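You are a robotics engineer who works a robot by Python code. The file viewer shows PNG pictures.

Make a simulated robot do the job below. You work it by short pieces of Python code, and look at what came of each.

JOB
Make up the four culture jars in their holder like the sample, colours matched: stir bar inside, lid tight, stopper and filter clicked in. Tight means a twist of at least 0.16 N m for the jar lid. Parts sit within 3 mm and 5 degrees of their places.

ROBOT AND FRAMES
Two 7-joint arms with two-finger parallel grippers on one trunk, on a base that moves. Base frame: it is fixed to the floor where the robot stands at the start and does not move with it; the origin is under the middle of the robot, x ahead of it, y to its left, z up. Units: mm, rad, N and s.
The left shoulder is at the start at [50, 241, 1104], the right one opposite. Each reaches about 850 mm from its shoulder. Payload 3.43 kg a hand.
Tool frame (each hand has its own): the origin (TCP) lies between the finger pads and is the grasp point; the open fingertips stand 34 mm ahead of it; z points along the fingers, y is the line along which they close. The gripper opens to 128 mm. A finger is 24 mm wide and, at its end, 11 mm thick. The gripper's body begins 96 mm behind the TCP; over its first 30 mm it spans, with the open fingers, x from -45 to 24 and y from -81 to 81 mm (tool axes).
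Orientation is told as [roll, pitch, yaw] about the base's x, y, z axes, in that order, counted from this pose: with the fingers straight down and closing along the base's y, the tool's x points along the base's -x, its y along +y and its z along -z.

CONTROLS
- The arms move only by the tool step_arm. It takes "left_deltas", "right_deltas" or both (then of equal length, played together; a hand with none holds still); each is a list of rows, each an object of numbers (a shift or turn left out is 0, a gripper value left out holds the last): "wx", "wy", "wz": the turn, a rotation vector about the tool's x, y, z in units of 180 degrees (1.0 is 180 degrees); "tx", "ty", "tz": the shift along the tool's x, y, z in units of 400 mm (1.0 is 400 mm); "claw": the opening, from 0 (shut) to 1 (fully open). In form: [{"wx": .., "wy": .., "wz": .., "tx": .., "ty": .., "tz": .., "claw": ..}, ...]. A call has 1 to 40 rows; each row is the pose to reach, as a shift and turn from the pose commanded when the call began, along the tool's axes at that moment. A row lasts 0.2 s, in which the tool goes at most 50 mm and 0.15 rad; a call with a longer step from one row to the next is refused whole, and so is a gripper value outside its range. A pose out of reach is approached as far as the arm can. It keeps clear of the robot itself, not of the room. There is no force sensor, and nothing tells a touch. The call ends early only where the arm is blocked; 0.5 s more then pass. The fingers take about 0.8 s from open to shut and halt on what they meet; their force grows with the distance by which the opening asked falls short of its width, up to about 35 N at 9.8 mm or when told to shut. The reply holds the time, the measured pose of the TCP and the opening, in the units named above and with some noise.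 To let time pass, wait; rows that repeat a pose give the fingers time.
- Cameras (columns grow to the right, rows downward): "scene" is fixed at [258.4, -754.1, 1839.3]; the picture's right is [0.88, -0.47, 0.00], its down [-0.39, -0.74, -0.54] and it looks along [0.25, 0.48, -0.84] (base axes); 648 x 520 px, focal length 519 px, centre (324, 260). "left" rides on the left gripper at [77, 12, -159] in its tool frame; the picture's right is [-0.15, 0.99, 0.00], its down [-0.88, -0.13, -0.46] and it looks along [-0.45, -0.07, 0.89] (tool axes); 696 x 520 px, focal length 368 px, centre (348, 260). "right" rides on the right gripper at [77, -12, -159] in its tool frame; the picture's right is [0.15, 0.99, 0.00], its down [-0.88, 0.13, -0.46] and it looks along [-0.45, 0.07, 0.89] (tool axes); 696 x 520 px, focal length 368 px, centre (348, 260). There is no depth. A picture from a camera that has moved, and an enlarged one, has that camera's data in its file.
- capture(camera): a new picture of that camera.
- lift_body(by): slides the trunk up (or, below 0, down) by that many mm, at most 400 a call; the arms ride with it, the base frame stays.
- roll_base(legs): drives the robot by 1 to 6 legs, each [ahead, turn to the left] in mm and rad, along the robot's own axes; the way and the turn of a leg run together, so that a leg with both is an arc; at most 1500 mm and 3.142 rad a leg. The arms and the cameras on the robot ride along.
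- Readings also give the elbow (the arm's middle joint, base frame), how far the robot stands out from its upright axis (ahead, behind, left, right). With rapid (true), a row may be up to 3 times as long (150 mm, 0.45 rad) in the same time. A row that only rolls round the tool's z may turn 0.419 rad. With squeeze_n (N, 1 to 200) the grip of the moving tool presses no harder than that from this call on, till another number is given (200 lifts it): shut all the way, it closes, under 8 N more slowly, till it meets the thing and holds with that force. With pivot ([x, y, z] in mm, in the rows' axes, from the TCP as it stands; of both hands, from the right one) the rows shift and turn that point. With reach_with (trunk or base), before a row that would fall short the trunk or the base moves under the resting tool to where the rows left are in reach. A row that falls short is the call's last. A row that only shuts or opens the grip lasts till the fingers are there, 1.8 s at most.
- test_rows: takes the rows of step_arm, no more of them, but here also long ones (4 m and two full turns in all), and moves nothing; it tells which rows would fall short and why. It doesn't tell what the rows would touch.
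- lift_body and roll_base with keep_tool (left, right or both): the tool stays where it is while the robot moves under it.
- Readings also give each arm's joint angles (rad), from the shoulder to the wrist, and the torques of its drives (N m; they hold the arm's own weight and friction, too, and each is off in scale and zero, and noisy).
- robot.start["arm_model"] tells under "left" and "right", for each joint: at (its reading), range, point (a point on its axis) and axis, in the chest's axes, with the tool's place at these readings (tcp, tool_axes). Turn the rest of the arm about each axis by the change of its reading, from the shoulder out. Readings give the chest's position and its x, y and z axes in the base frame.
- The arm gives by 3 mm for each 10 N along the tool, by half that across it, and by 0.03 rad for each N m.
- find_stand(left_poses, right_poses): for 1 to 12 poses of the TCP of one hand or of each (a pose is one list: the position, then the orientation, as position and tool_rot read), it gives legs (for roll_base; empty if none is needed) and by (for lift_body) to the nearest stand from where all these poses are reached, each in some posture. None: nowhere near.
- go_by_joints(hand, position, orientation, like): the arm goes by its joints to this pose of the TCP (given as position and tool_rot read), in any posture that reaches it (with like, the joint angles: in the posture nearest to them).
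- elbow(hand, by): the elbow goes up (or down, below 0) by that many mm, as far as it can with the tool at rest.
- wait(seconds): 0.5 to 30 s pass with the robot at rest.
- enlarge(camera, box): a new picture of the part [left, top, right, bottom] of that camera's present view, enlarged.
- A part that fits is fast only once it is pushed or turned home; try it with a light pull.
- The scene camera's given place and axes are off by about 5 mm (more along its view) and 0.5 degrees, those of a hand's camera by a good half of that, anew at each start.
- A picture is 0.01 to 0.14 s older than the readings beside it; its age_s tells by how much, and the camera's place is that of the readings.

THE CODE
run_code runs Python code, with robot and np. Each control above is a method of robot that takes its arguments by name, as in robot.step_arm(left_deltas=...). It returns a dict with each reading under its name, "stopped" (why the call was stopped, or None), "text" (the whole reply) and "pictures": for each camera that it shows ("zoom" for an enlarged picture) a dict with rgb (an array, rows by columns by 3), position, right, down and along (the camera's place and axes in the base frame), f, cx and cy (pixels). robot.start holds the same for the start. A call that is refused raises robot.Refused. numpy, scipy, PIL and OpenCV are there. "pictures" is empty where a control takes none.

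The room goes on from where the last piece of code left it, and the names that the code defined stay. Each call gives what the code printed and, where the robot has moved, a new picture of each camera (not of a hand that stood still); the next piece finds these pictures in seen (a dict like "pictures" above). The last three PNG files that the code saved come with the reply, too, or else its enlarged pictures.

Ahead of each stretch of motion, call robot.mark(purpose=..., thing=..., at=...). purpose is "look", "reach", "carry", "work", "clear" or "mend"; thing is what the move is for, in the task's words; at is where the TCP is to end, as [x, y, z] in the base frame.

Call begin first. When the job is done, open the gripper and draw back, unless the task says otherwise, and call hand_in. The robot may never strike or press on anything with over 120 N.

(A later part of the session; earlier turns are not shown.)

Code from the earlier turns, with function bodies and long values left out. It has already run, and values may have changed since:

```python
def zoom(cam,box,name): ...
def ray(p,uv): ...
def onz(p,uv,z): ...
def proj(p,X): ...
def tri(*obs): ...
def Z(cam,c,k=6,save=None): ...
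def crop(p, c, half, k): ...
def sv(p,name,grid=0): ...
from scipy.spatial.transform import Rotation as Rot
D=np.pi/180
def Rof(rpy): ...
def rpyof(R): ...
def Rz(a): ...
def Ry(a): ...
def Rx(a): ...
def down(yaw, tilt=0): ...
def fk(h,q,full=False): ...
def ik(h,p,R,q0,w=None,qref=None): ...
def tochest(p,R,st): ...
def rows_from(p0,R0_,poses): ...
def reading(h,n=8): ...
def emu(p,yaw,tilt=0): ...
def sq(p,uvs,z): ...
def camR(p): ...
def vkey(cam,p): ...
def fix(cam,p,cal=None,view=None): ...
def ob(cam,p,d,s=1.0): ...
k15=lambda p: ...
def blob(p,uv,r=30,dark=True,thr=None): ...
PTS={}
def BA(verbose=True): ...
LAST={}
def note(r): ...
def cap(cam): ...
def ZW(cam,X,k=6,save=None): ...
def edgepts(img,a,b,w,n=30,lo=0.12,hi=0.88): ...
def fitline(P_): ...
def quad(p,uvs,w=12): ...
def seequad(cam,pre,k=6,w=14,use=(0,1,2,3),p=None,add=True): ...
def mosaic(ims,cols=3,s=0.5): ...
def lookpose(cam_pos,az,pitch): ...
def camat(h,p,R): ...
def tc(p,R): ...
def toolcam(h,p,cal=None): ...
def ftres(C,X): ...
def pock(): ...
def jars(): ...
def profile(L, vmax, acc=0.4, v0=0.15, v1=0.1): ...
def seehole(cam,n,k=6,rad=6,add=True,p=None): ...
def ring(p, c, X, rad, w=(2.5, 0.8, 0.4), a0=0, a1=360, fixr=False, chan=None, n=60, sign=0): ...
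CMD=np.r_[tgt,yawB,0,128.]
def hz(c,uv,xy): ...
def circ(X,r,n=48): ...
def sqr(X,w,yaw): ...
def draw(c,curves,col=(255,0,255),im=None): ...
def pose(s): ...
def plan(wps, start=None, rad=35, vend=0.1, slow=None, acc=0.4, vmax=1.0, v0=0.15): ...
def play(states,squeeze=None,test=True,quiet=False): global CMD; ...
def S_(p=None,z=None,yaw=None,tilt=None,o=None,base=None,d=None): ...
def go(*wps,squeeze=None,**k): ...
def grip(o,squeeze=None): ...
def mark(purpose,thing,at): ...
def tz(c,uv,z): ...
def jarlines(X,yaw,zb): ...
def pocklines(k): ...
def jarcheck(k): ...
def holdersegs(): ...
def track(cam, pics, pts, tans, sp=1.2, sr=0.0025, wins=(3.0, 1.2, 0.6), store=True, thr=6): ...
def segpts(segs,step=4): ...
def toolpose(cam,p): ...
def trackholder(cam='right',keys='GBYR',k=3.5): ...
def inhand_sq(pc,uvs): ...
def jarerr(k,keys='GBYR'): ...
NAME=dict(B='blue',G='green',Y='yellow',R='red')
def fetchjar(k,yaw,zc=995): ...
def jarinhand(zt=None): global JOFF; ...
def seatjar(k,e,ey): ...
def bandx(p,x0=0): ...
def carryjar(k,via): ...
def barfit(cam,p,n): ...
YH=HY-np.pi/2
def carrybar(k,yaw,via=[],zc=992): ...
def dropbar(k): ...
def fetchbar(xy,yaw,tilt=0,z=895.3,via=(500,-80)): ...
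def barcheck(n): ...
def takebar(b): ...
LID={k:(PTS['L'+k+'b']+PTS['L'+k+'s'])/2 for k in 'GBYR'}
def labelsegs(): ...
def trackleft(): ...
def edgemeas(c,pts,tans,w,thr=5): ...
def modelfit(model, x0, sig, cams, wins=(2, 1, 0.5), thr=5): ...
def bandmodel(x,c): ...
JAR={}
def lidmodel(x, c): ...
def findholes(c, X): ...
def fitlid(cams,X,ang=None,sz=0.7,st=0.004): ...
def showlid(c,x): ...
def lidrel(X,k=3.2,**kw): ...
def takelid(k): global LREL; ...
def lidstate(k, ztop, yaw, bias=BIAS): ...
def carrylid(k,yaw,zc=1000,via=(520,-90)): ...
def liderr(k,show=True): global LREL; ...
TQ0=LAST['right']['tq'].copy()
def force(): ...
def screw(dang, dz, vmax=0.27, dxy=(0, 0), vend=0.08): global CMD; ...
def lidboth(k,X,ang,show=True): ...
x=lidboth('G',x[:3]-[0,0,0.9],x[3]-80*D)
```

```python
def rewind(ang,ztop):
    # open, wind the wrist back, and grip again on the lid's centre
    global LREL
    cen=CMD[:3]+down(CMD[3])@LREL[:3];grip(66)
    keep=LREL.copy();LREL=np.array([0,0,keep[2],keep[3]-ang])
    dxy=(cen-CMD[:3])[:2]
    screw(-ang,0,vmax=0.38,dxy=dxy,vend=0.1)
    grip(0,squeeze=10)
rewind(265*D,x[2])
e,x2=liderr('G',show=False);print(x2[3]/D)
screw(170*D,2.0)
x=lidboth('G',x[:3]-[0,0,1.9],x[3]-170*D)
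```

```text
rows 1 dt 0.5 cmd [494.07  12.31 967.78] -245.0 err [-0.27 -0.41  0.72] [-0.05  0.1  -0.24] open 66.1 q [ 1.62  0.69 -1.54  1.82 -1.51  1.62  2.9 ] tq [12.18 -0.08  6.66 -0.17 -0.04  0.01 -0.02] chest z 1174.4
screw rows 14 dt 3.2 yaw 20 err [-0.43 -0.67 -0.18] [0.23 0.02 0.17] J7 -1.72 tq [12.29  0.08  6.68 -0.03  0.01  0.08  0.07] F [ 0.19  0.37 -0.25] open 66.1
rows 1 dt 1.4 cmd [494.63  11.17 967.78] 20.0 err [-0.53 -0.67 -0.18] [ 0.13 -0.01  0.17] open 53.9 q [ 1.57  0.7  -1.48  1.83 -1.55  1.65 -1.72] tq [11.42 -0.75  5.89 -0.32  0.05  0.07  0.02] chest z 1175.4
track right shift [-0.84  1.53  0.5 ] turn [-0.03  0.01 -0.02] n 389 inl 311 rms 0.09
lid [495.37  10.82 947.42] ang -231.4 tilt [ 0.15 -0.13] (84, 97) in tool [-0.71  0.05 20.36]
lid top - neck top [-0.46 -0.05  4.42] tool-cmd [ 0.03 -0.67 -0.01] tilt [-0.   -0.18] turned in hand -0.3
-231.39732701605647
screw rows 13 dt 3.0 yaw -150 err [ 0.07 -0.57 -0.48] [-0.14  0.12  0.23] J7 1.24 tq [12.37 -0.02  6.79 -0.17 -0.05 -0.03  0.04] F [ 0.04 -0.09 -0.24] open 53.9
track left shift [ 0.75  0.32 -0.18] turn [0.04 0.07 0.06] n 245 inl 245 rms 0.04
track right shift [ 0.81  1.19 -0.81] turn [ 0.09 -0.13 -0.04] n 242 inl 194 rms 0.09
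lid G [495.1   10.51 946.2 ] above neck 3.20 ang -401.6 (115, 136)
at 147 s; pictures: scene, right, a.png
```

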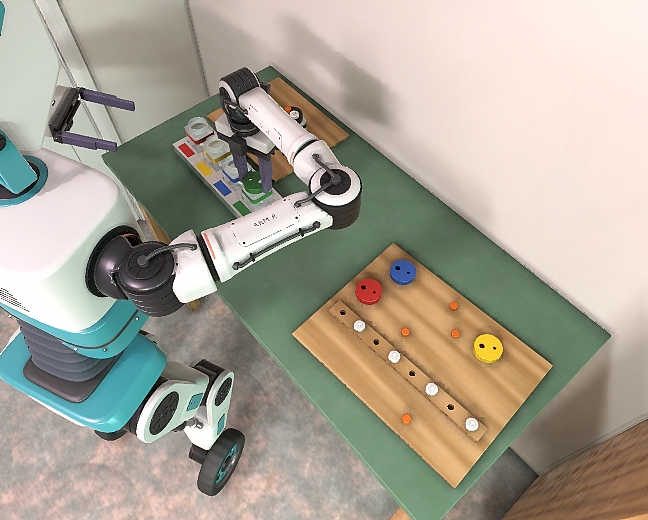

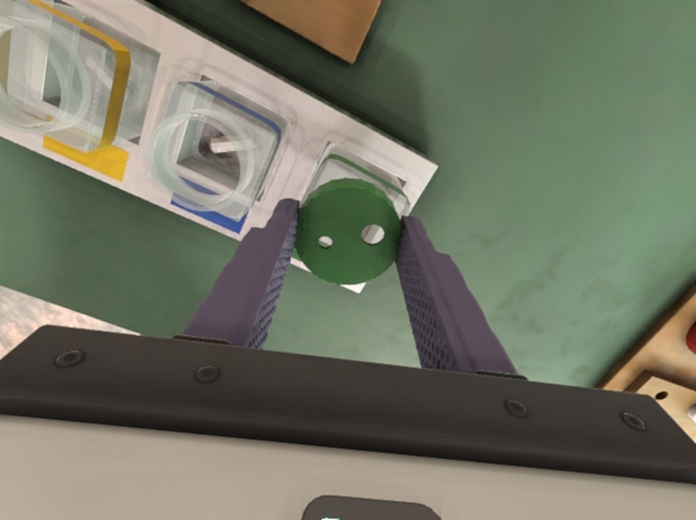

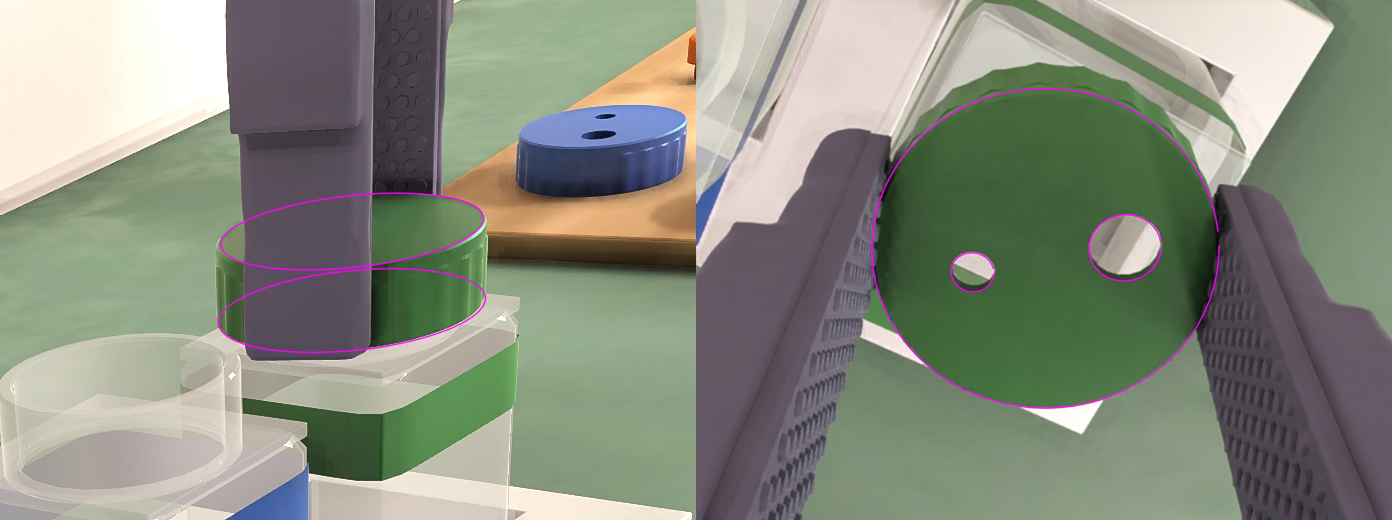

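```python
for i in range(4):
    screw(20*D,0.25,vmax=0.15)
    if LAST['right']['tq'][6]>0.16: break
x=lidboth('G',x[:3]-[0,0,0.2*(i+1)],x[3]-20*D*(i+1))
```

```text
screw rows 4 dt 1.1 yaw -170 err [-0.13 -0.67 -0.53] [ 0.    0.   -0.11] J7 1.59 tq [11.46 -1.5   5.96 -0.03  0.21 -0.28  0.16] F [ 1.22 -0.88  2.65] open 53.9
screw rows 4 dt 1.2 yaw -190 err [-0.33 -0.57 -0.38] [-0.14 -0.15  0.57] J7 1.93 tq [12.66 -0.96  6.67 -0.27  0.23 -0.29  0.35] F [ 1.19 -0.84  0.14] open 53.9
track left shift [ 0.76  0.3  -0.18] turn [0.05 0.07 0.06] n 245 inl 245 rms 0.04
track right shift [-0.72  1.65 -0.25] turn [ 0.12 -0.15 -0.06] n 329 inl 290 rms 0.09
lid G [494.77  10.99 945.97] above neck 2.97 ang -440.8 (155, 188)
at 149 s; pictures: scene, right, a.png
```

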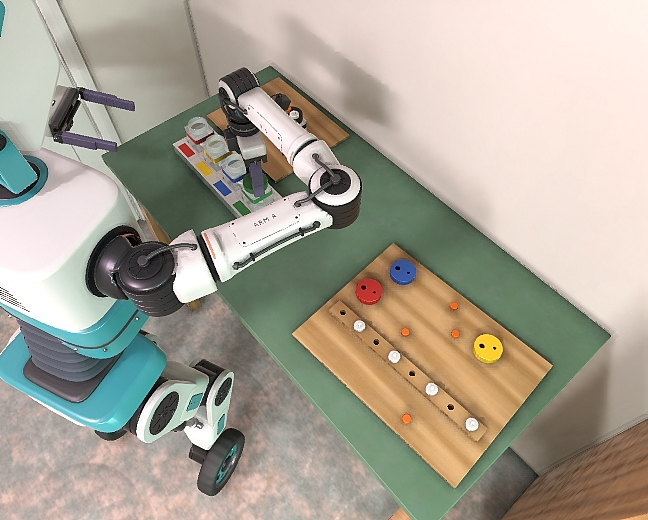

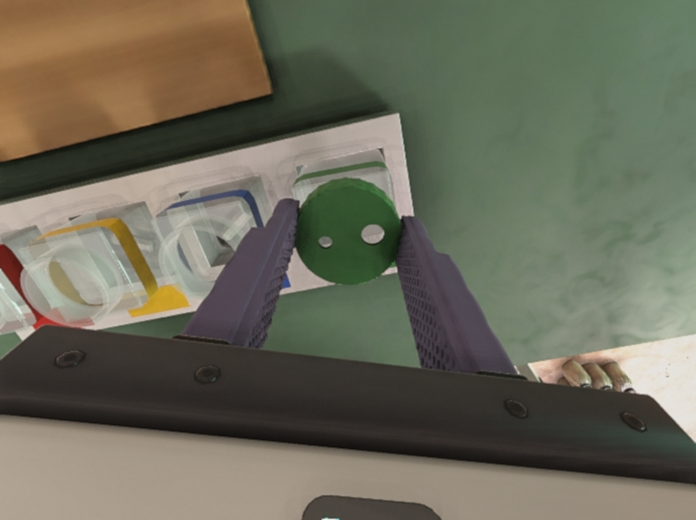

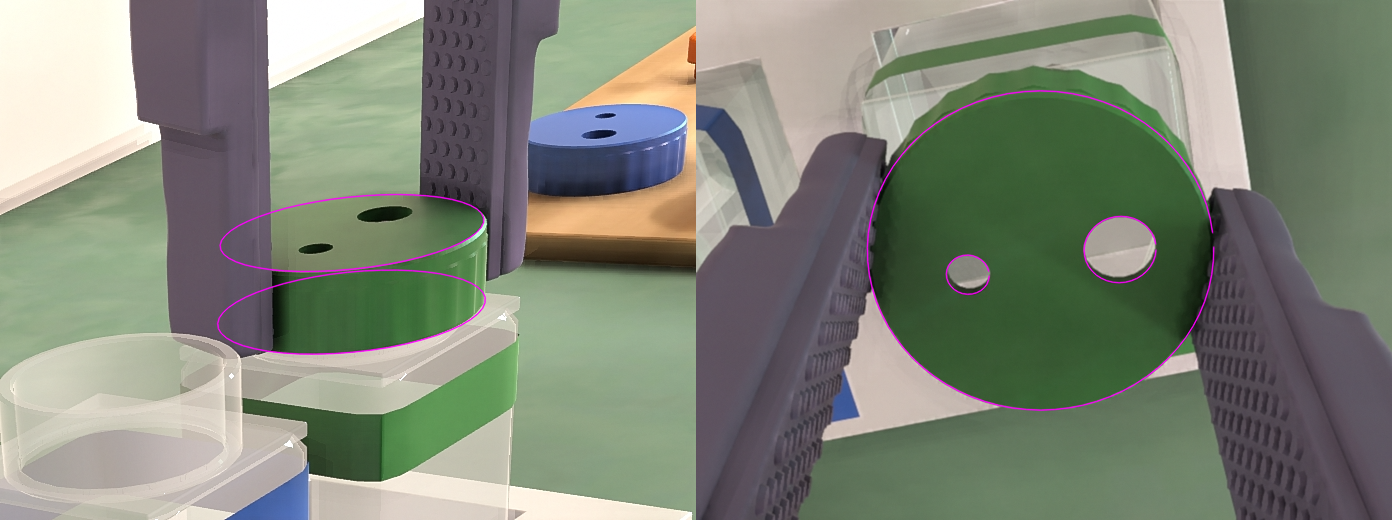

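```python
LIDFIN={'G':x.copy()}
Y0=dict(B=85,Y=83,R=74)
def fetchlid(k,prev):
    a=PTS['L'+k+'b']-PTS['L'+k+'s'];ang=np.arctan2(a[1],a[0]);LID[k]=PTS['L'+k+'b']-13*a/np.linalg.norm(a)
    yaw=ang-(YH+2*D+2*np.pi-Y0[k]*D);print('pick yaw',yaw/D)
    mark('clear',NAME[prev]+' lid',S_(z=1000));grip(68)
    g=S_(LID[k][:2],914,yaw=yaw,o=70);mark('reach',NAME[k]+' lid',S_(z=895,base=g))
    w=[S_(z=1000)]
    if CMD[1]>50: w.append(S_((525,-70),1000,yaw=CMD[3]+(yaw-CMD[3])*0.35))
    w+=[S_(z=950,base=g),g]
    go(*w,rad=[14]+[80]*(len(w)-3)+[25],slow=(10,6))
    takelid(k)
fetchlid('B','G')
trackleft();cl=fix('left',ZW('left',np.r_[JAR['G'][:2],930],5));sv(cl,'b.png')
```

```text
pick yaw -74.2996650871746
rows 1 dt 0.7 cmd [494.63  11.17 965.28] -190.0 err [-0.43 -0.47 -0.38] [-0.25 -0.07  0.11] open 68.0 q [ 1.61  0.69 -1.53  1.82 -1.52  1.63  1.94] tq [12.39 -0.25  6.64 -0.61 -0.03  0.04  0.05] chest z 1169.1
rows 21 dt 4.8 cmd [ 692.59 -319.17  914.  ] -74.3 err [ 0.31 -0.13  0.4 ] [-0.02 -0.13  0.16] open 69.7 q [ 1.46  1.45 -1.51  1.51 -1.58  1.51 -1.14] tq [ 7.41  1.63  6.59  0.28  0.02 -0.01  0.05] chest z 1172.0
lid [ 693.29 -318.54  875.11] ang 124.3 tilt [-0.16  0.01] (114, 121) in tool [ 0.67 -0.75 39.56]
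rows 2 dt 0.8 cmd [ 691.9  -318.82  894.94] -74.3 err [-1.1  -0.68 -1.04] [-0.02 -0.13  0.16] open 69.7 q [ 1.42  1.45 -1.53  1.51 -1.58  1.46 -1.14] tq [ 7.14  2.28  6.62  0.02  0.   -0.04  0.  ] chest z 1172.0
rows 1 dt 1.6 cmd [ 691.9  -318.82  894.94] -74.3 err [-1.2  -0.88 -1.14] [-0.08 -0.14  0.16] open 56.5 q [ 1.42  1.45 -1.53  1.52 -1.58  1.46 -1.14] tq [ 7.5   1.61  6.79 -0.1  -0.01  0.01  0.02] chest z 1172.0
lid [ 691.88 -319.49  875.28] ang 124.4 tilt [-0.15 -0.01] (113, 118) in tool [ 1.47 -0.03 19.24]
track left shift [ 0.74  0.31 -0.25] turn [0.04 0.07 0.06] n 245 inl 245 rms 0.05
at 157 s; pictures: scene, right, a.png, b.png
```

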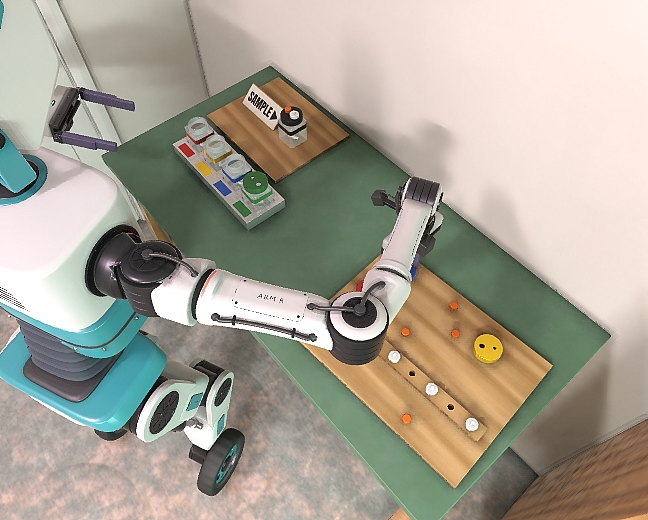

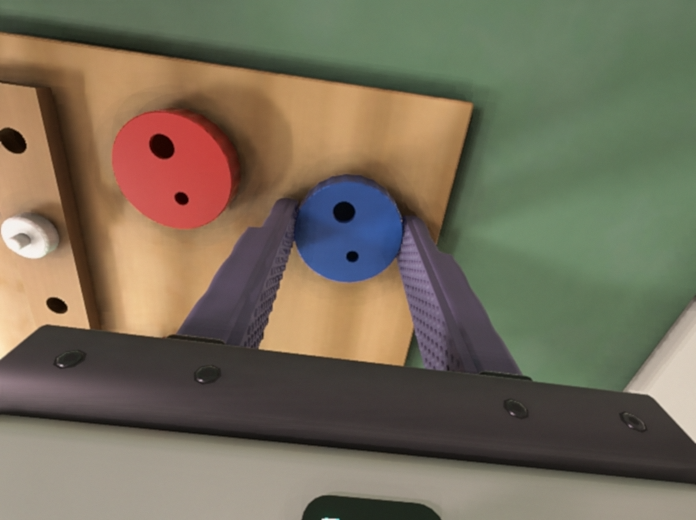

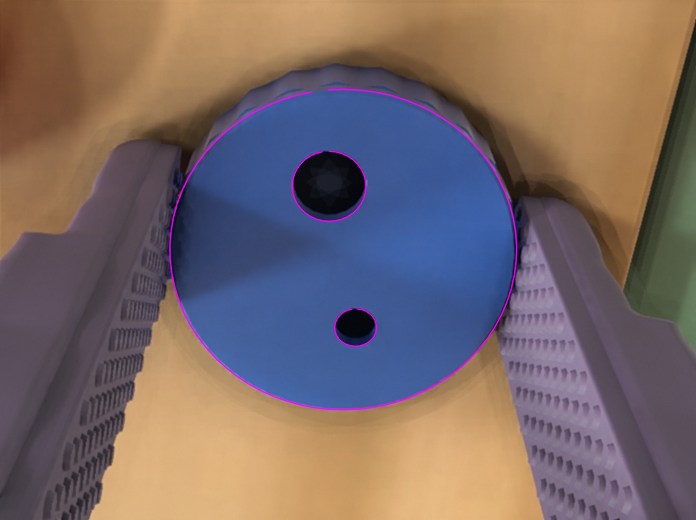

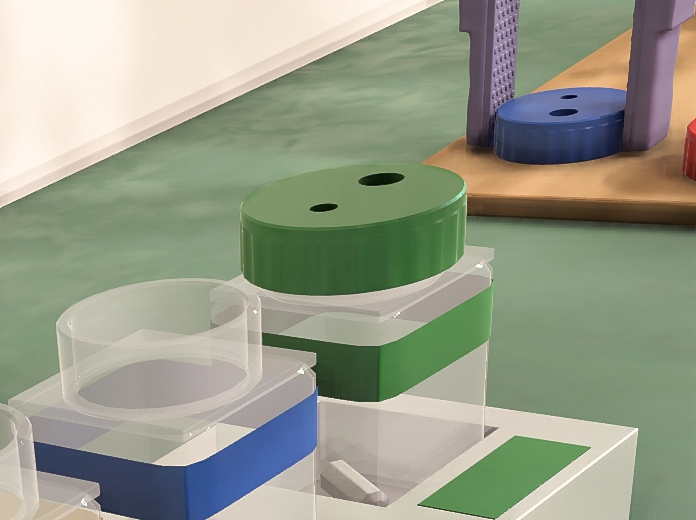

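```python
BIAS=np.array([1.1,-0.5,-0.3])
def setlid(k):
    global TQ0
    carrylid(k,Y0[k]*D,via=(540,-90),zc=1002)
    e,x=liderr(k,show=False);TQ0=LAST['right']['tq'].copy()
    assert np.linalg.norm(e[:2])<2.5
    c=np.r_[-0.7*e[:2],0]
    go(S_(d=c+[0,0,-1.5]),S_(d=c+[0,0,-(e[2]-7.6)]),rad=1,vmax=0.1);print('F',force())
    x=lidboth(k,np.r_[JAR[k][:2],952],x[3]);return x
x=setlid('B')
```

```text
rows 26 dt 5.7 cmd [477.95  92.46 981.74] 85.0 err [-0.35 -0.76 -0.34] [ 0.06  0.05 -0.26] open 56.5 q [ 1.62  0.43 -1.49  1.57 -1.53  1.67 -2.84] tq [13.49 -0.66  6.69  0.06 -0.1  -0.03  0.04] chest z 1171.6
track right shift [0.61 0.71 1.27] turn [ 0.02  0.03 -0.06] n 211 inl 150 rms 0.09
lid [478.29  90.29 962.65] ang 283.3 tilt [0.14 0.02] (96, 110) in tool [ 1.61 -0.03 19.02]
lid top - neck top [-0.86 -0.4  19.65] tool-cmd [ 0.44 -0.57 -0.07] tilt [-0.06 -0.03] turned in hand -0.1
rows 3 dt 0.8 cmd [478.55  92.74 969.69] 85.0 err [-0.35 -0.34  2.21] [ 0.06  0.05 -0.26] open 56.5 q [ 1.6   0.43 -1.5   1.58 -1.54  1.66 -2.84] tq [12.85  0.15  6.32 -0.34 -0.03 -0.02 -0.04] chest z 1171.7
F [0.09 0.15 1.17]
track left shift [ 0.74  0.35 -0.26] turn [0.05 0.07 0.07] n 245 inl 245 rms 0.05
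track right shift [0.73 0.52 0.02] turn [ 0.01  0.02 -0.09] n 144 inl 104 rms 0.08
lid B [478.53  90.63 951.75] above neck 8.75 ang 283.3 (164, 176)
at 164 s; pictures: scene, right, a.png
```

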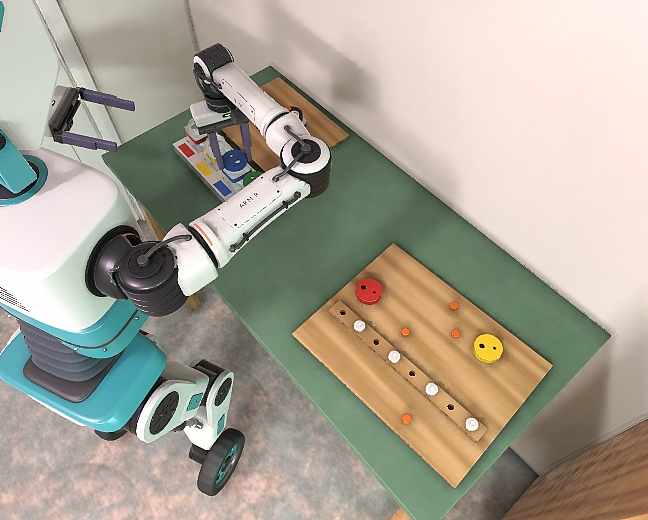

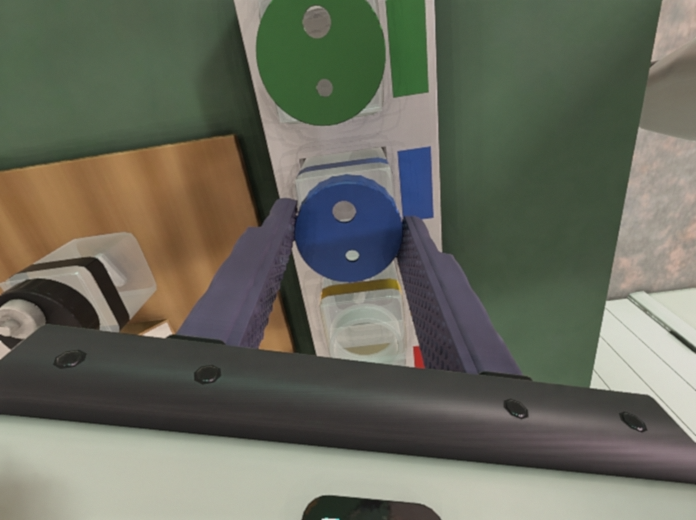

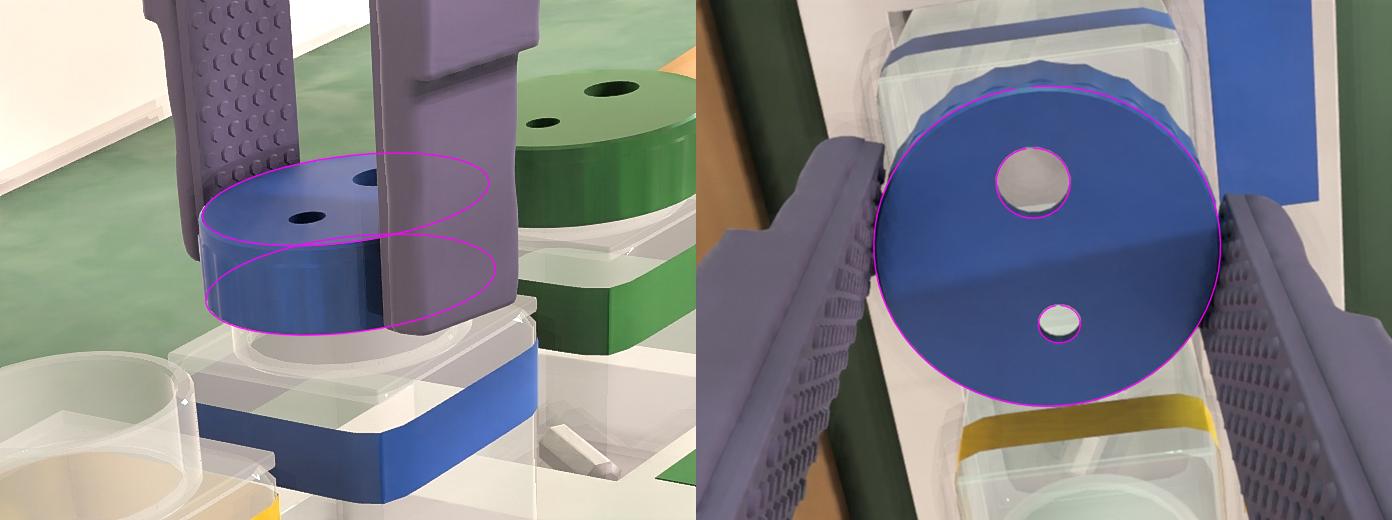

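```python
def screwlid(k,x,first=330):
    mark('work',NAME[k]+' lid',S_(d=[0,0,-6]))
    screw(first*D,first/90+0.5,vmax=0.3)
    x1=lidboth(k,x[:3]-[0,0,first/90],x[3]-first*D,show=False)
    assert abs((x[2]-x1[2])-first/90)<1.0,'did not sink as expected'
    rewind((575-first)*D,x1[2])
    screw((515-first)*D,(515-first)/90,vmax=0.3)
    x2=lidboth(k,x1[:3]-[0,0,(515-first)/90],x1[3]-(515-first)*D)
    return x2
x=screwlid('B',x)
```

```text
screw rows 21 dt 4.5 yaw -245 err [-0.9   0.81  1.37] [-0.2   0.03 -0.12] J7 2.92 tq [13.06 -1.01  5.99 -0.92 -0.1  -0.32  0.11] F [-0.   -1.04  2.44] open 56.5
track left shift [ 0.83  0.25 -0.15] turn [0.05 0.07 0.06] n 245 inl 245 rms 0.04
track right shift [-0.91  0.51  0.66] turn [0.11 0.01 0.07] n 156 inl 121 rms 0.08
lid B [478.77  91.01 948.12] above neck 5.12 ang -46.2 (171, 197)
rows 1 dt 0.7 cmd [477.8   92.59 965.53] -245.0 err [-0.7   1.01 -0.13] [-0.16 -0.07 -0.12] open 66.7 q [ 1.66  0.43 -1.58  1.57 -1.49  1.6   2.92] tq [13.86 -0.39  6.95 -0.52 -0.02  0.07 -0.05] chest z 1167.6
screw rows 13 dt 3.0 yaw 0 err [ 0.55 -0.57  0.17] [0.06 0.23 0.34] J7 -1.37 tq [13.54  0.23  6.75 -0.01  0.01  0.02  0.05] F [ 0.22  0.35 -0.39] open 66.7
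rows 1 dt 1.4 cmd [478.45  91.27 965.53] 0.0 err [ 0.95 -0.07  0.17] [ 0.11  0.17 -0.17] open 56.1 q [ 1.59  0.43 -1.51  1.57 -1.55  1.64 -1.36] tq [14.14 -0.27  6.77 -0.15  0.02  0.03  0.04] chest z 1170.2
screw rows 12 dt 2.8 yaw -185 err [ 1.45 -0.17  0.43] [-0.08  0.35 -0.13] J7 1.87 tq [14.52  0.16  6.09 -1.26 -0.69  0.11  0.09] F [-2.49  0.12  0.38] open 55.8
track left shift [ 0.77  0.31 -0.22] turn [0.05 0.07 0.07] n 246 inl 246 rms 0.05
track right shift [-0.61  1.49 -1.  ] turn [ 0.06 -0.17 -0.09] n 281 inl 196 rms 0.09
lid B [480.42  90.62 946.6 ] above neck 3.60 ang -229.7 (144, 197)
at 176 s; pictures: scene, right, a.png
```

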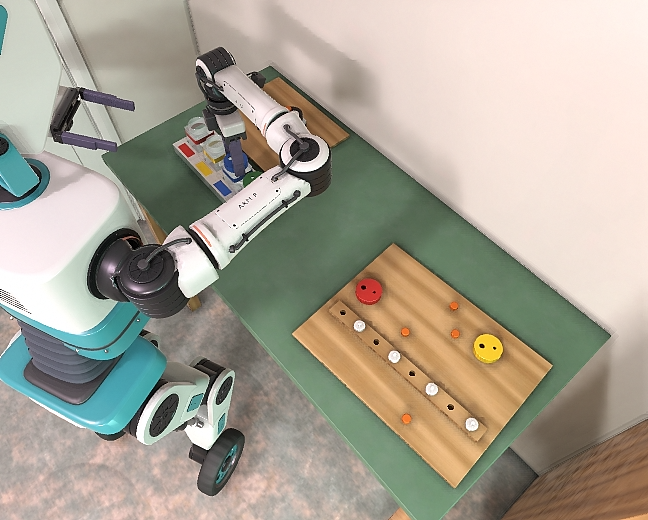

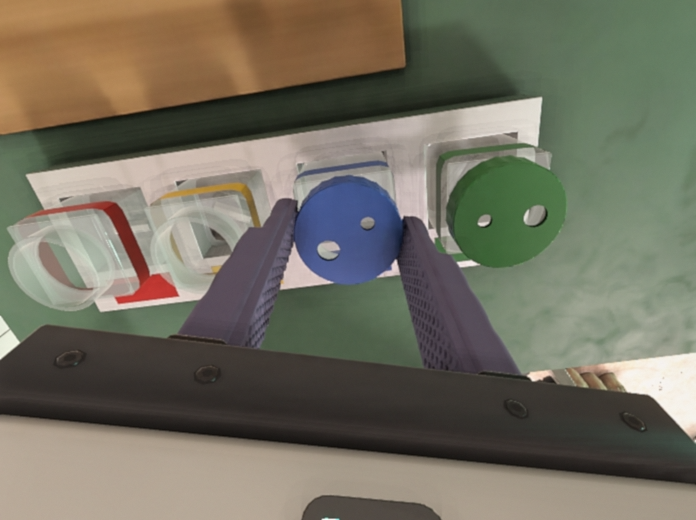

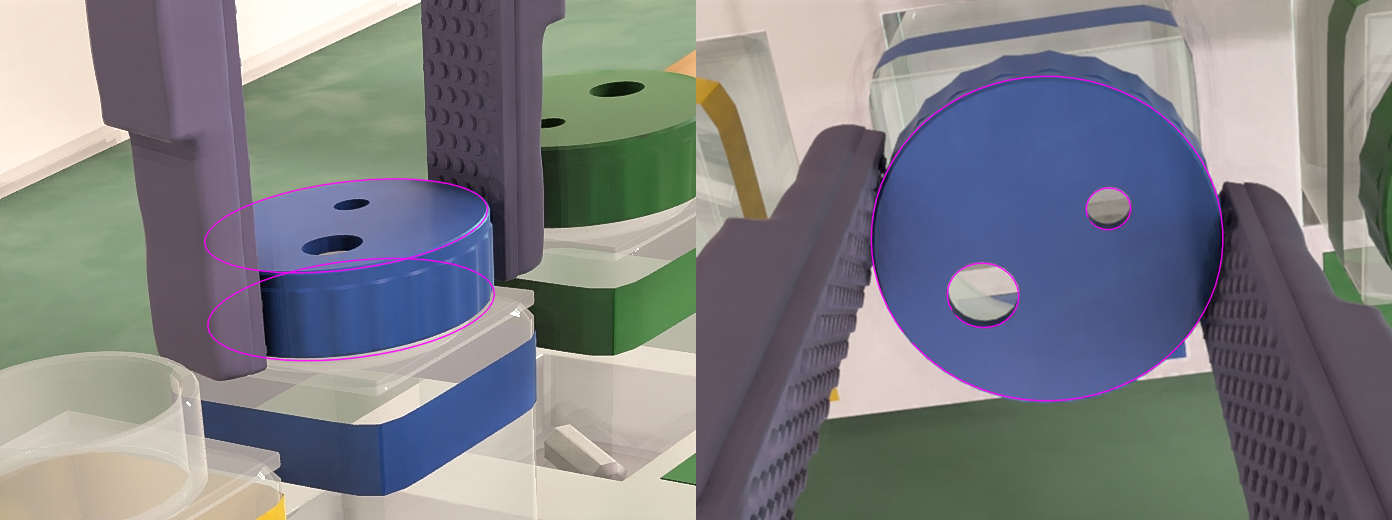

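```python
def tighten(k,x,first=27):
    dxy=np.clip((JAR[k][:2]-x[:2])*0.9,-1.5,1.5);tot=first
    screw(first*D,0.3,vmax=0.15,dxy=dxy)
    while LAST['right']['tq'][6]<0.31 and LAST['right']['q'][6]<2.8:
        a=float(np.clip((0.37-LAST['right']['tq'][6])/0.0095,5,14));screw(a*D,0.1,vmax=0.15);tot+=a
    x=lidboth(k,np.r_[JAR[k][:2],946],x[3]-tot*D);LIDFIN[k]=x;return x
x=tighten('B',x)
```

```text
screw rows 5 dt 1.3 yaw -212 err [-1.    1.06  0.23] [ 0.04 -0.16  0.28] J7 2.34 tq [14.35  0.08  7.09 -0.71 -0.02 -0.08  0.16] F [ 0.08 -0.04 -1.49] open 55.3
screw rows 3 dt 1.5 yaw -226 err [-0.5   0.96  0.53] [ 0.16 -0.08  0.47] J7 2.58 tq [15.02  1.29  7.16 -1.62 -0.41  0.45  0.16] F [-1.84  1.57 -3.22] open 54.9
screw rows 3 dt 1.9 yaw -240 err [ 0.6  -1.54  0.23] [ 0.26 -0.11  0.44] J7 2.82 tq [12.35 -0.39  6.01 -1.05 -0.08 -0.03  0.27] F [-0.12 -0.02  2.25] open 56.4
track left shift [ 0.77  0.31 -0.21] turn [0.04 0.07 0.07] n 245 inl 245 rms 0.05
track right shift [ 0.22 -0.17 -1.37] turn [ 0.04 -0.03  0.02] n 185 inl 159 rms 0.08
lid B [478.63  90.66 945.92] above neck 2.92 ang -287.8 (87, 99)
at 181 s; pictures: scene, right, a.png
```

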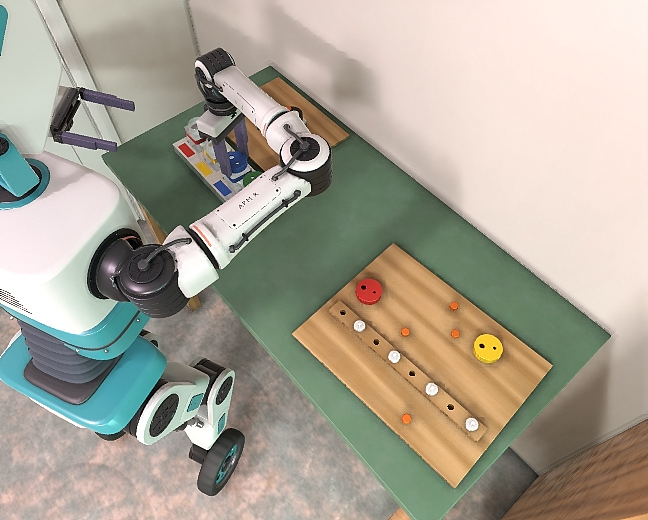

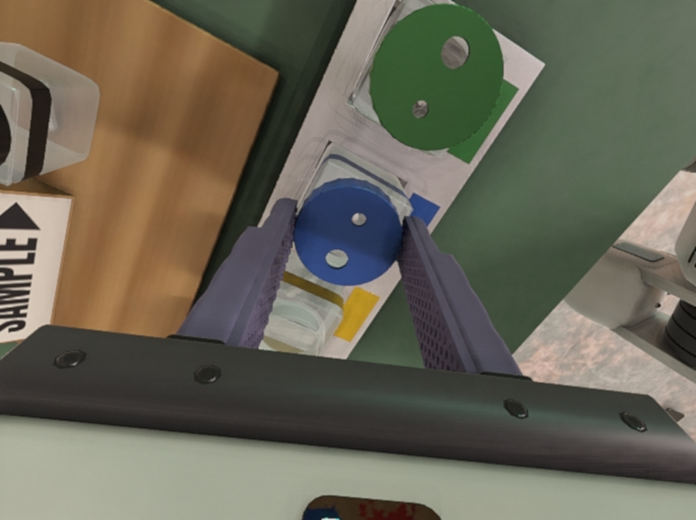

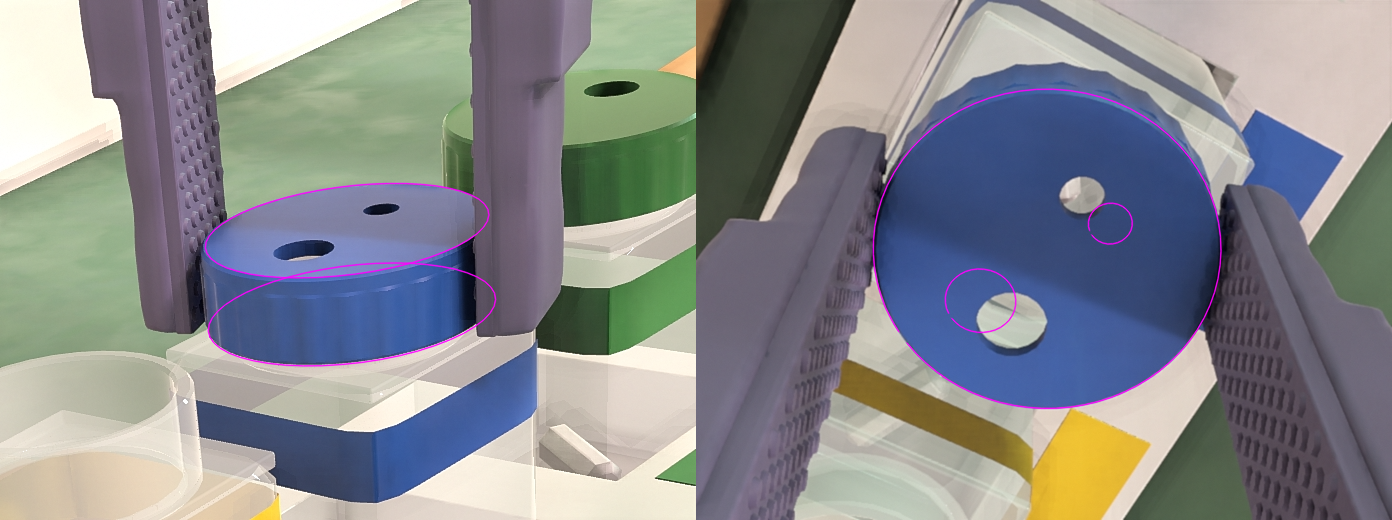

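```python
x=lidboth('B',np.r_[JAR['B'][:2],946],-255*D,show=False)
grip(0,squeeze=22)
screw(7*D,0.1,vmax=0.1)
x=lidboth('B',np.r_[JAR['B'][:2],946],x[3]-5*D)
```

```text
track left shift [ 0.77  0.32 -0.2 ] turn [0.05 0.06 0.07] n 245 inl 245 rms 0.05
track right shift [ 0.22 -0.2  -1.41] turn [ 0.06 -0.03  0.01] n 177 inl 152 rms 0.08
lid B [478.74  90.62 945.92] above neck 2.92 ang -258.1 (184, 209)
rows 1 dt 0.7 cmd [477.3   91.34 962.97] -240.0 err [ 0.7  -1.14  0.03] [0.05 0.03 0.49] open 56.2 q [ 1.66  0.43 -1.58  1.58 -1.49  1.6   2.82] tq [12.86  0.12  5.82 -0.46  0.01 -0.03  0.27] chest z 1163.3
screw rows 2 dt 0.8 yaw -247 err [-0.2   0.56  0.03] [ 0.05 -0.11  0.56] J7 2.94 tq [13.05  0.1   5.82 -0.77  0.1   0.12  0.44] F [0.28 0.79 1.65] open 56.1
track left shift [ 0.72  0.27 -0.2 ] turn [0.05 0.06 0.07] n 248 inl 248 rms 0.04
track right shift [0.31 0.79 0.8 ] turn [ 0.08 -0.02  0.09] n 161 inl 112 rms 0.08
lid B [478.73  90.99 945.78] above neck 2.78 ang -258.3 (193, 205)
at 182 s; pictures: scene, right, a.png
```

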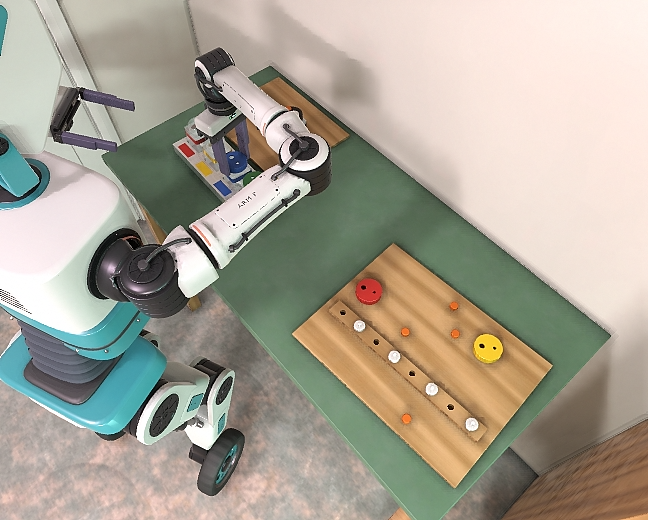

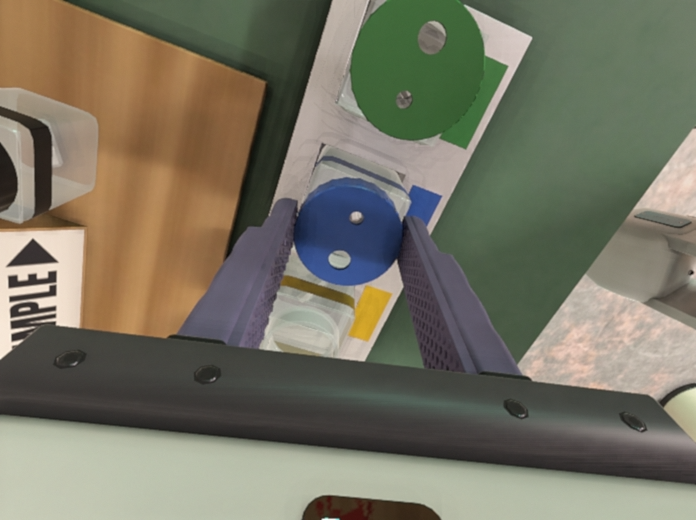

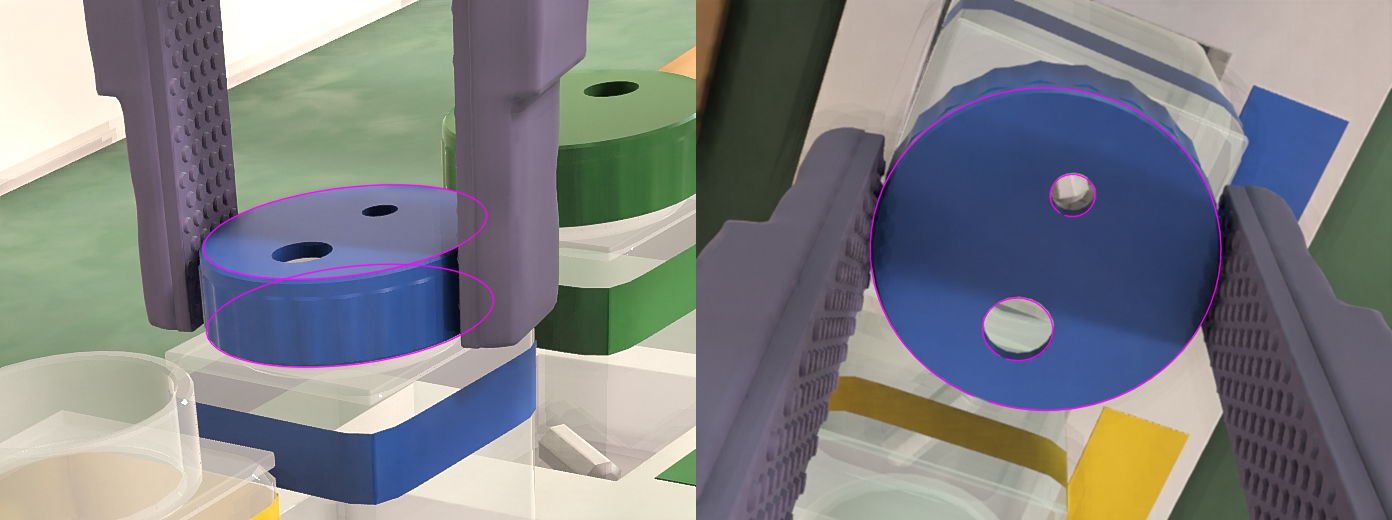

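```python
LIDFIN['B']=x.copy()
def takelid(k):
    global LREL
    x,rel,c=lidrel(LID[k]);R=LAST['right']['R'];d=R@(rel-[0,0,20.5])
    go(S_(d=d*[0.9,0.9,0.3]),S_(d=d*[0.9,0.9,1]),rad=3,vmax=0.2)
    grip(0,squeeze=18)
    x,rel,c=lidrel(LID[k]);LREL=np.r_[rel,x[3]-rpyof(LAST['right']['R'])[2]]
    sv(showlid(c,x),'a.png')
fetchlid('Y','B')
```

```text
pick yaw -60.1211129654549
rows 1 dt 0.7 cmd [477.3   91.34 962.87] -247.0 err [ 0.2   0.26 -1.57] [-0.08  0.03  0.1 ] open 67.9 q [ 1.66  0.43 -1.58  1.58 -1.49  1.59  2.95] tq [13.69  0.18  6.77 -0.32 -0.05 -0.02  0.06] chest z 1163.2
Traceback (most recent call last):
  File "code70", line 10, in <module>
    fetchlid('Y','B')
    ~~~~~~~~^^^^^^^^^
  File "code65", line 12, in fetchlid
    go(*w,rad=[14]+[80]*(len(w)-3)+[25],slow=(10,6))
    ~~^^^^^^^^^^^^^^^^^^^^^^^^^^^^^^^^^^^^^^^^^^^^^^
  File "code25", line 56, in go
    def go(*wps,squeeze=None,**k): return play(plan(wps,**k),squeeze)
                                          ~~~~^^^^^^^^^^^^^^^^^^^^^^^
  File "code25", line 39, in play
    if 'every row is in reach' not in t: raise RuntimeError(t)
                                         ^^^^^^^^^^^^^^^^^^^^^
RuntimeError: right hand would fall short: row 26, 27, 28, 29, 30 (row 26: joint 1, 7 at its end (1 is at the shoulder); short by 4.0 mm and 0.454 rad; another posture of the arm reaches the last pose; with reach_with the robot looks for a place from which the rows are in reach)
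at 183 s; pictures: scene, right
```

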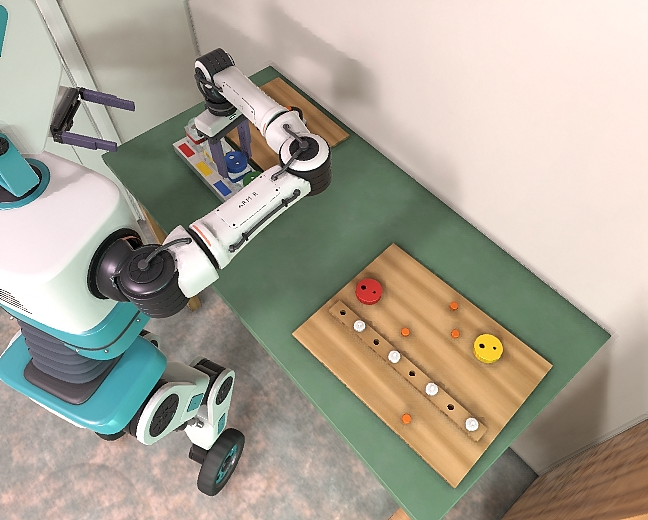

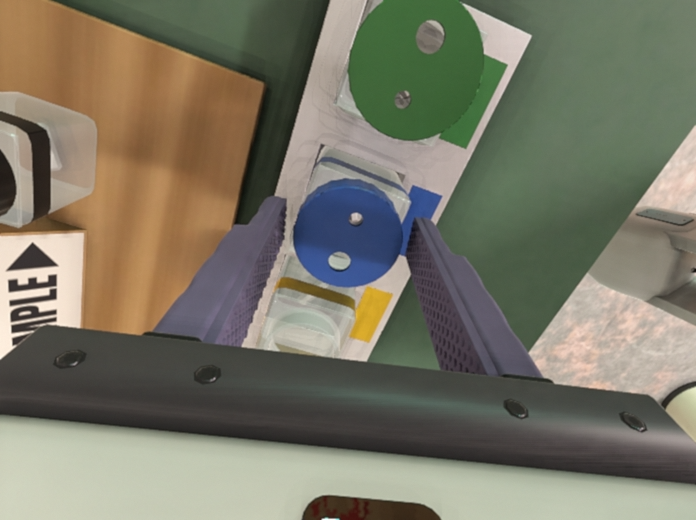

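```python
def rows_from(p0,R0_,poses):
    out=[];prev=np.zeros(3)
    for ps in poses:
        p,R=ps[0],ps[1]
        t=R0_.T@(np.array(p,float)-p0)/400; w=Rot.from_matrix(R0_.T@R).as_rotvec()/np.pi
        n=np.linalg.norm(w)
        if n>1e-6:
            w2=w-2*w/n
            if np.linalg.norm(w2-prev)<np.linalg.norm(w-prev): w=w2
        prev=w
        d=dict(tx=float(t[0]),ty=float(t[1]),tz=float(t[2]),wx=float(w[0]),wy=float(w[1]),wz=float(w[2]))
        if len(ps)>2 and ps[2] is not None: d['claw']=float(np.clip(ps[2]/128.,0,1))
        out.append(d)
    return out
def fetchlid(k,prev,opened=False):
    a=PTS['L'+k+'b']-PTS['L'+k+'s'];ang=np.arctan2(a[1],a[0]);LID[k]=PTS['L'+k+'b']-13*a/np.linalg.norm(a)
    yaw=ang-(YH+2*D+2*np.pi-Y0[k]*D);print('pick yaw',yaw/D)
    if not opened: mark('clear',NAME[prev]+' lid',S_(z=1000));grip(68)
    g=S_(LID[k][:2],914,yaw=yaw,o=70);mark('reach',NAME[k]+' lid',S_(z=895,base=g))
    w=[S_(z=1000)]
    if CMD[1]>50: w.append(S_((525,-70),1000,yaw=CMD[3]+(yaw-CMD[3])*0.35))
    w+=[S_(z=950,base=g),g]
    go(*w,rad=[14]+[80]*(len(w)-3)+[25],slow=(10,6))
    takelid(k)
fetchlid('Y','B',opened=True)
```

```text
pick yaw -60.1211129654549
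rows 30 dt 6.4 cmd [ 745.18 -551.24  914.  ] -60.1 err [ 0.92 -0.76 -1.9 ] [-0.06  0.23 -0.15] open 69.8 q [ 1.5   1.45 -1.56  0.71 -1.54  1.53 -2.19] tq [ 5.59  1.58  4.25 -0.04 -0.01  0.01  0.03] chest z 1164.1
lid [ 745.39 -551.64  875.13] ang 140.5 tilt [-0.18  0.08] (119, 122) in tool [ 1.33 -0.59 37.63]
rows 2 dt 0.9 cmd [ 744.07 -550.48  896.88] -60.1 err [-0.07 -1.42  0.12] [-0.04  0.18 -0.15] open 69.8 q [ 1.45  1.45 -1.57  0.71 -1.49  1.49 -2.19] tq [ 5.81  2.35  4.28 -0.39 -0.07  0.04  0.06] chest z 1164.1
rows 1 dt 1.1 cmd [ 744.07 -550.48  896.88] -60.1 err [-0.57 -1.92  0.12] [ 0.01  0.21 -0.15] open 56.2 q [ 1.45  1.46 -1.57  0.72 -1.49  1.49 -2.19] tq [ 5.49  1.65  4.51 -0.64  0.01  0.03  0.02] chest z 1164.1
lid [ 745.04 -551.48  875.61] ang 140.5 tilt [-0.19  0.1 ] (107, 117) in tool [ 0.8  -0.07 21.97]
at 191 s; pictures: scene, right, a.png
```

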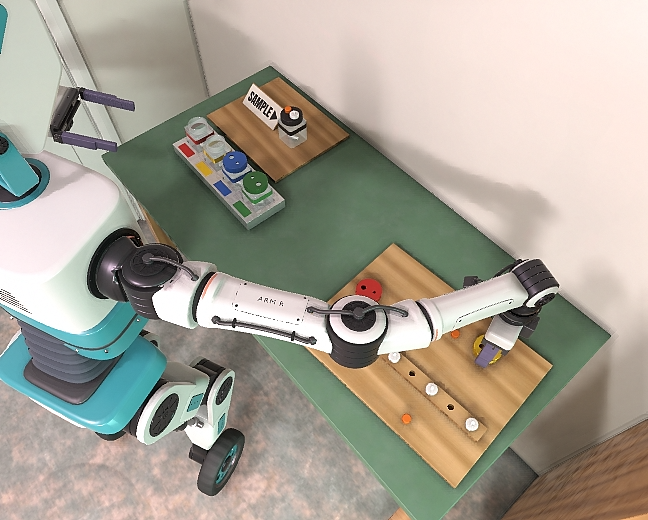

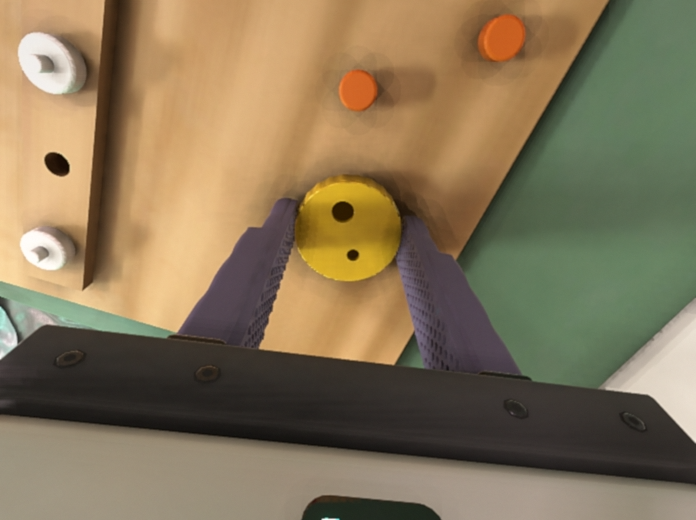

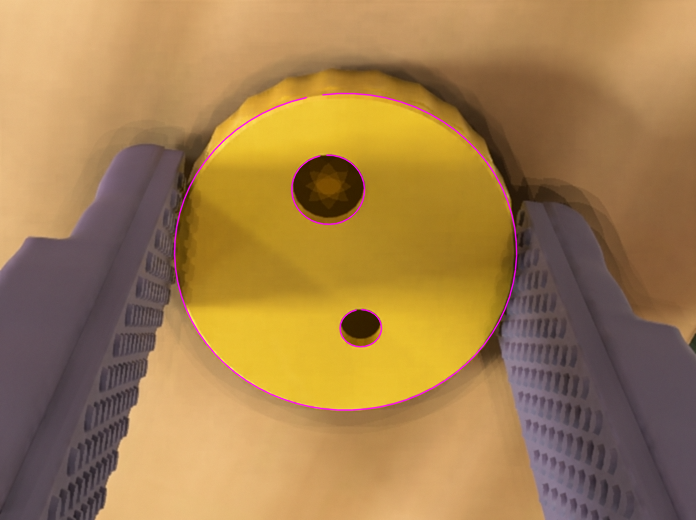

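```python
BIAS=np.array([0.9,-0.5,-0.3])
x=setlid('Y')
```

```text
rows 26 dt 5.7 cmd [460.9  173.34 984.47] 83.0 err [ 0.5   2.06 -0.67] [ 0.05 -0.06 -0.15] open 56.2 q [ 1.65  0.14 -1.49  1.21 -1.53  1.68 -2.88] tq [14.8   0.6   6.26  0.07  0.    0.01  0.04] chest z 1162.5
track right shift [0.67 2.34 0.13] turn [ 0.02 -0.    0.05] n 165 inl 120 rms 0.10
lid [462.69 174.98 961.61] ang 283.8 tilt [0.04 0.03] (100, 112) in tool [ 0.87 -0.04 21.94]
lid top - neck top [ 0.52  2.74 18.61] tool-cmd [ 1.8   2.55 -0.91] tilt [-0.17  0.08] turned in hand 0.0
Traceback (most recent call last):
  File "code72", line 3, in <module>
    x=setlid('Y')
  File "code66", line 7, in setlid
    assert np.linalg.norm(e[:2])<2.5
           ^^^^^^^^^^^^^^^^^^^^^^^^^
AssertionError
at 197 s; pictures: scene, right, 719_zoom.png, 720_zoom.png, 722_zoom.png
```

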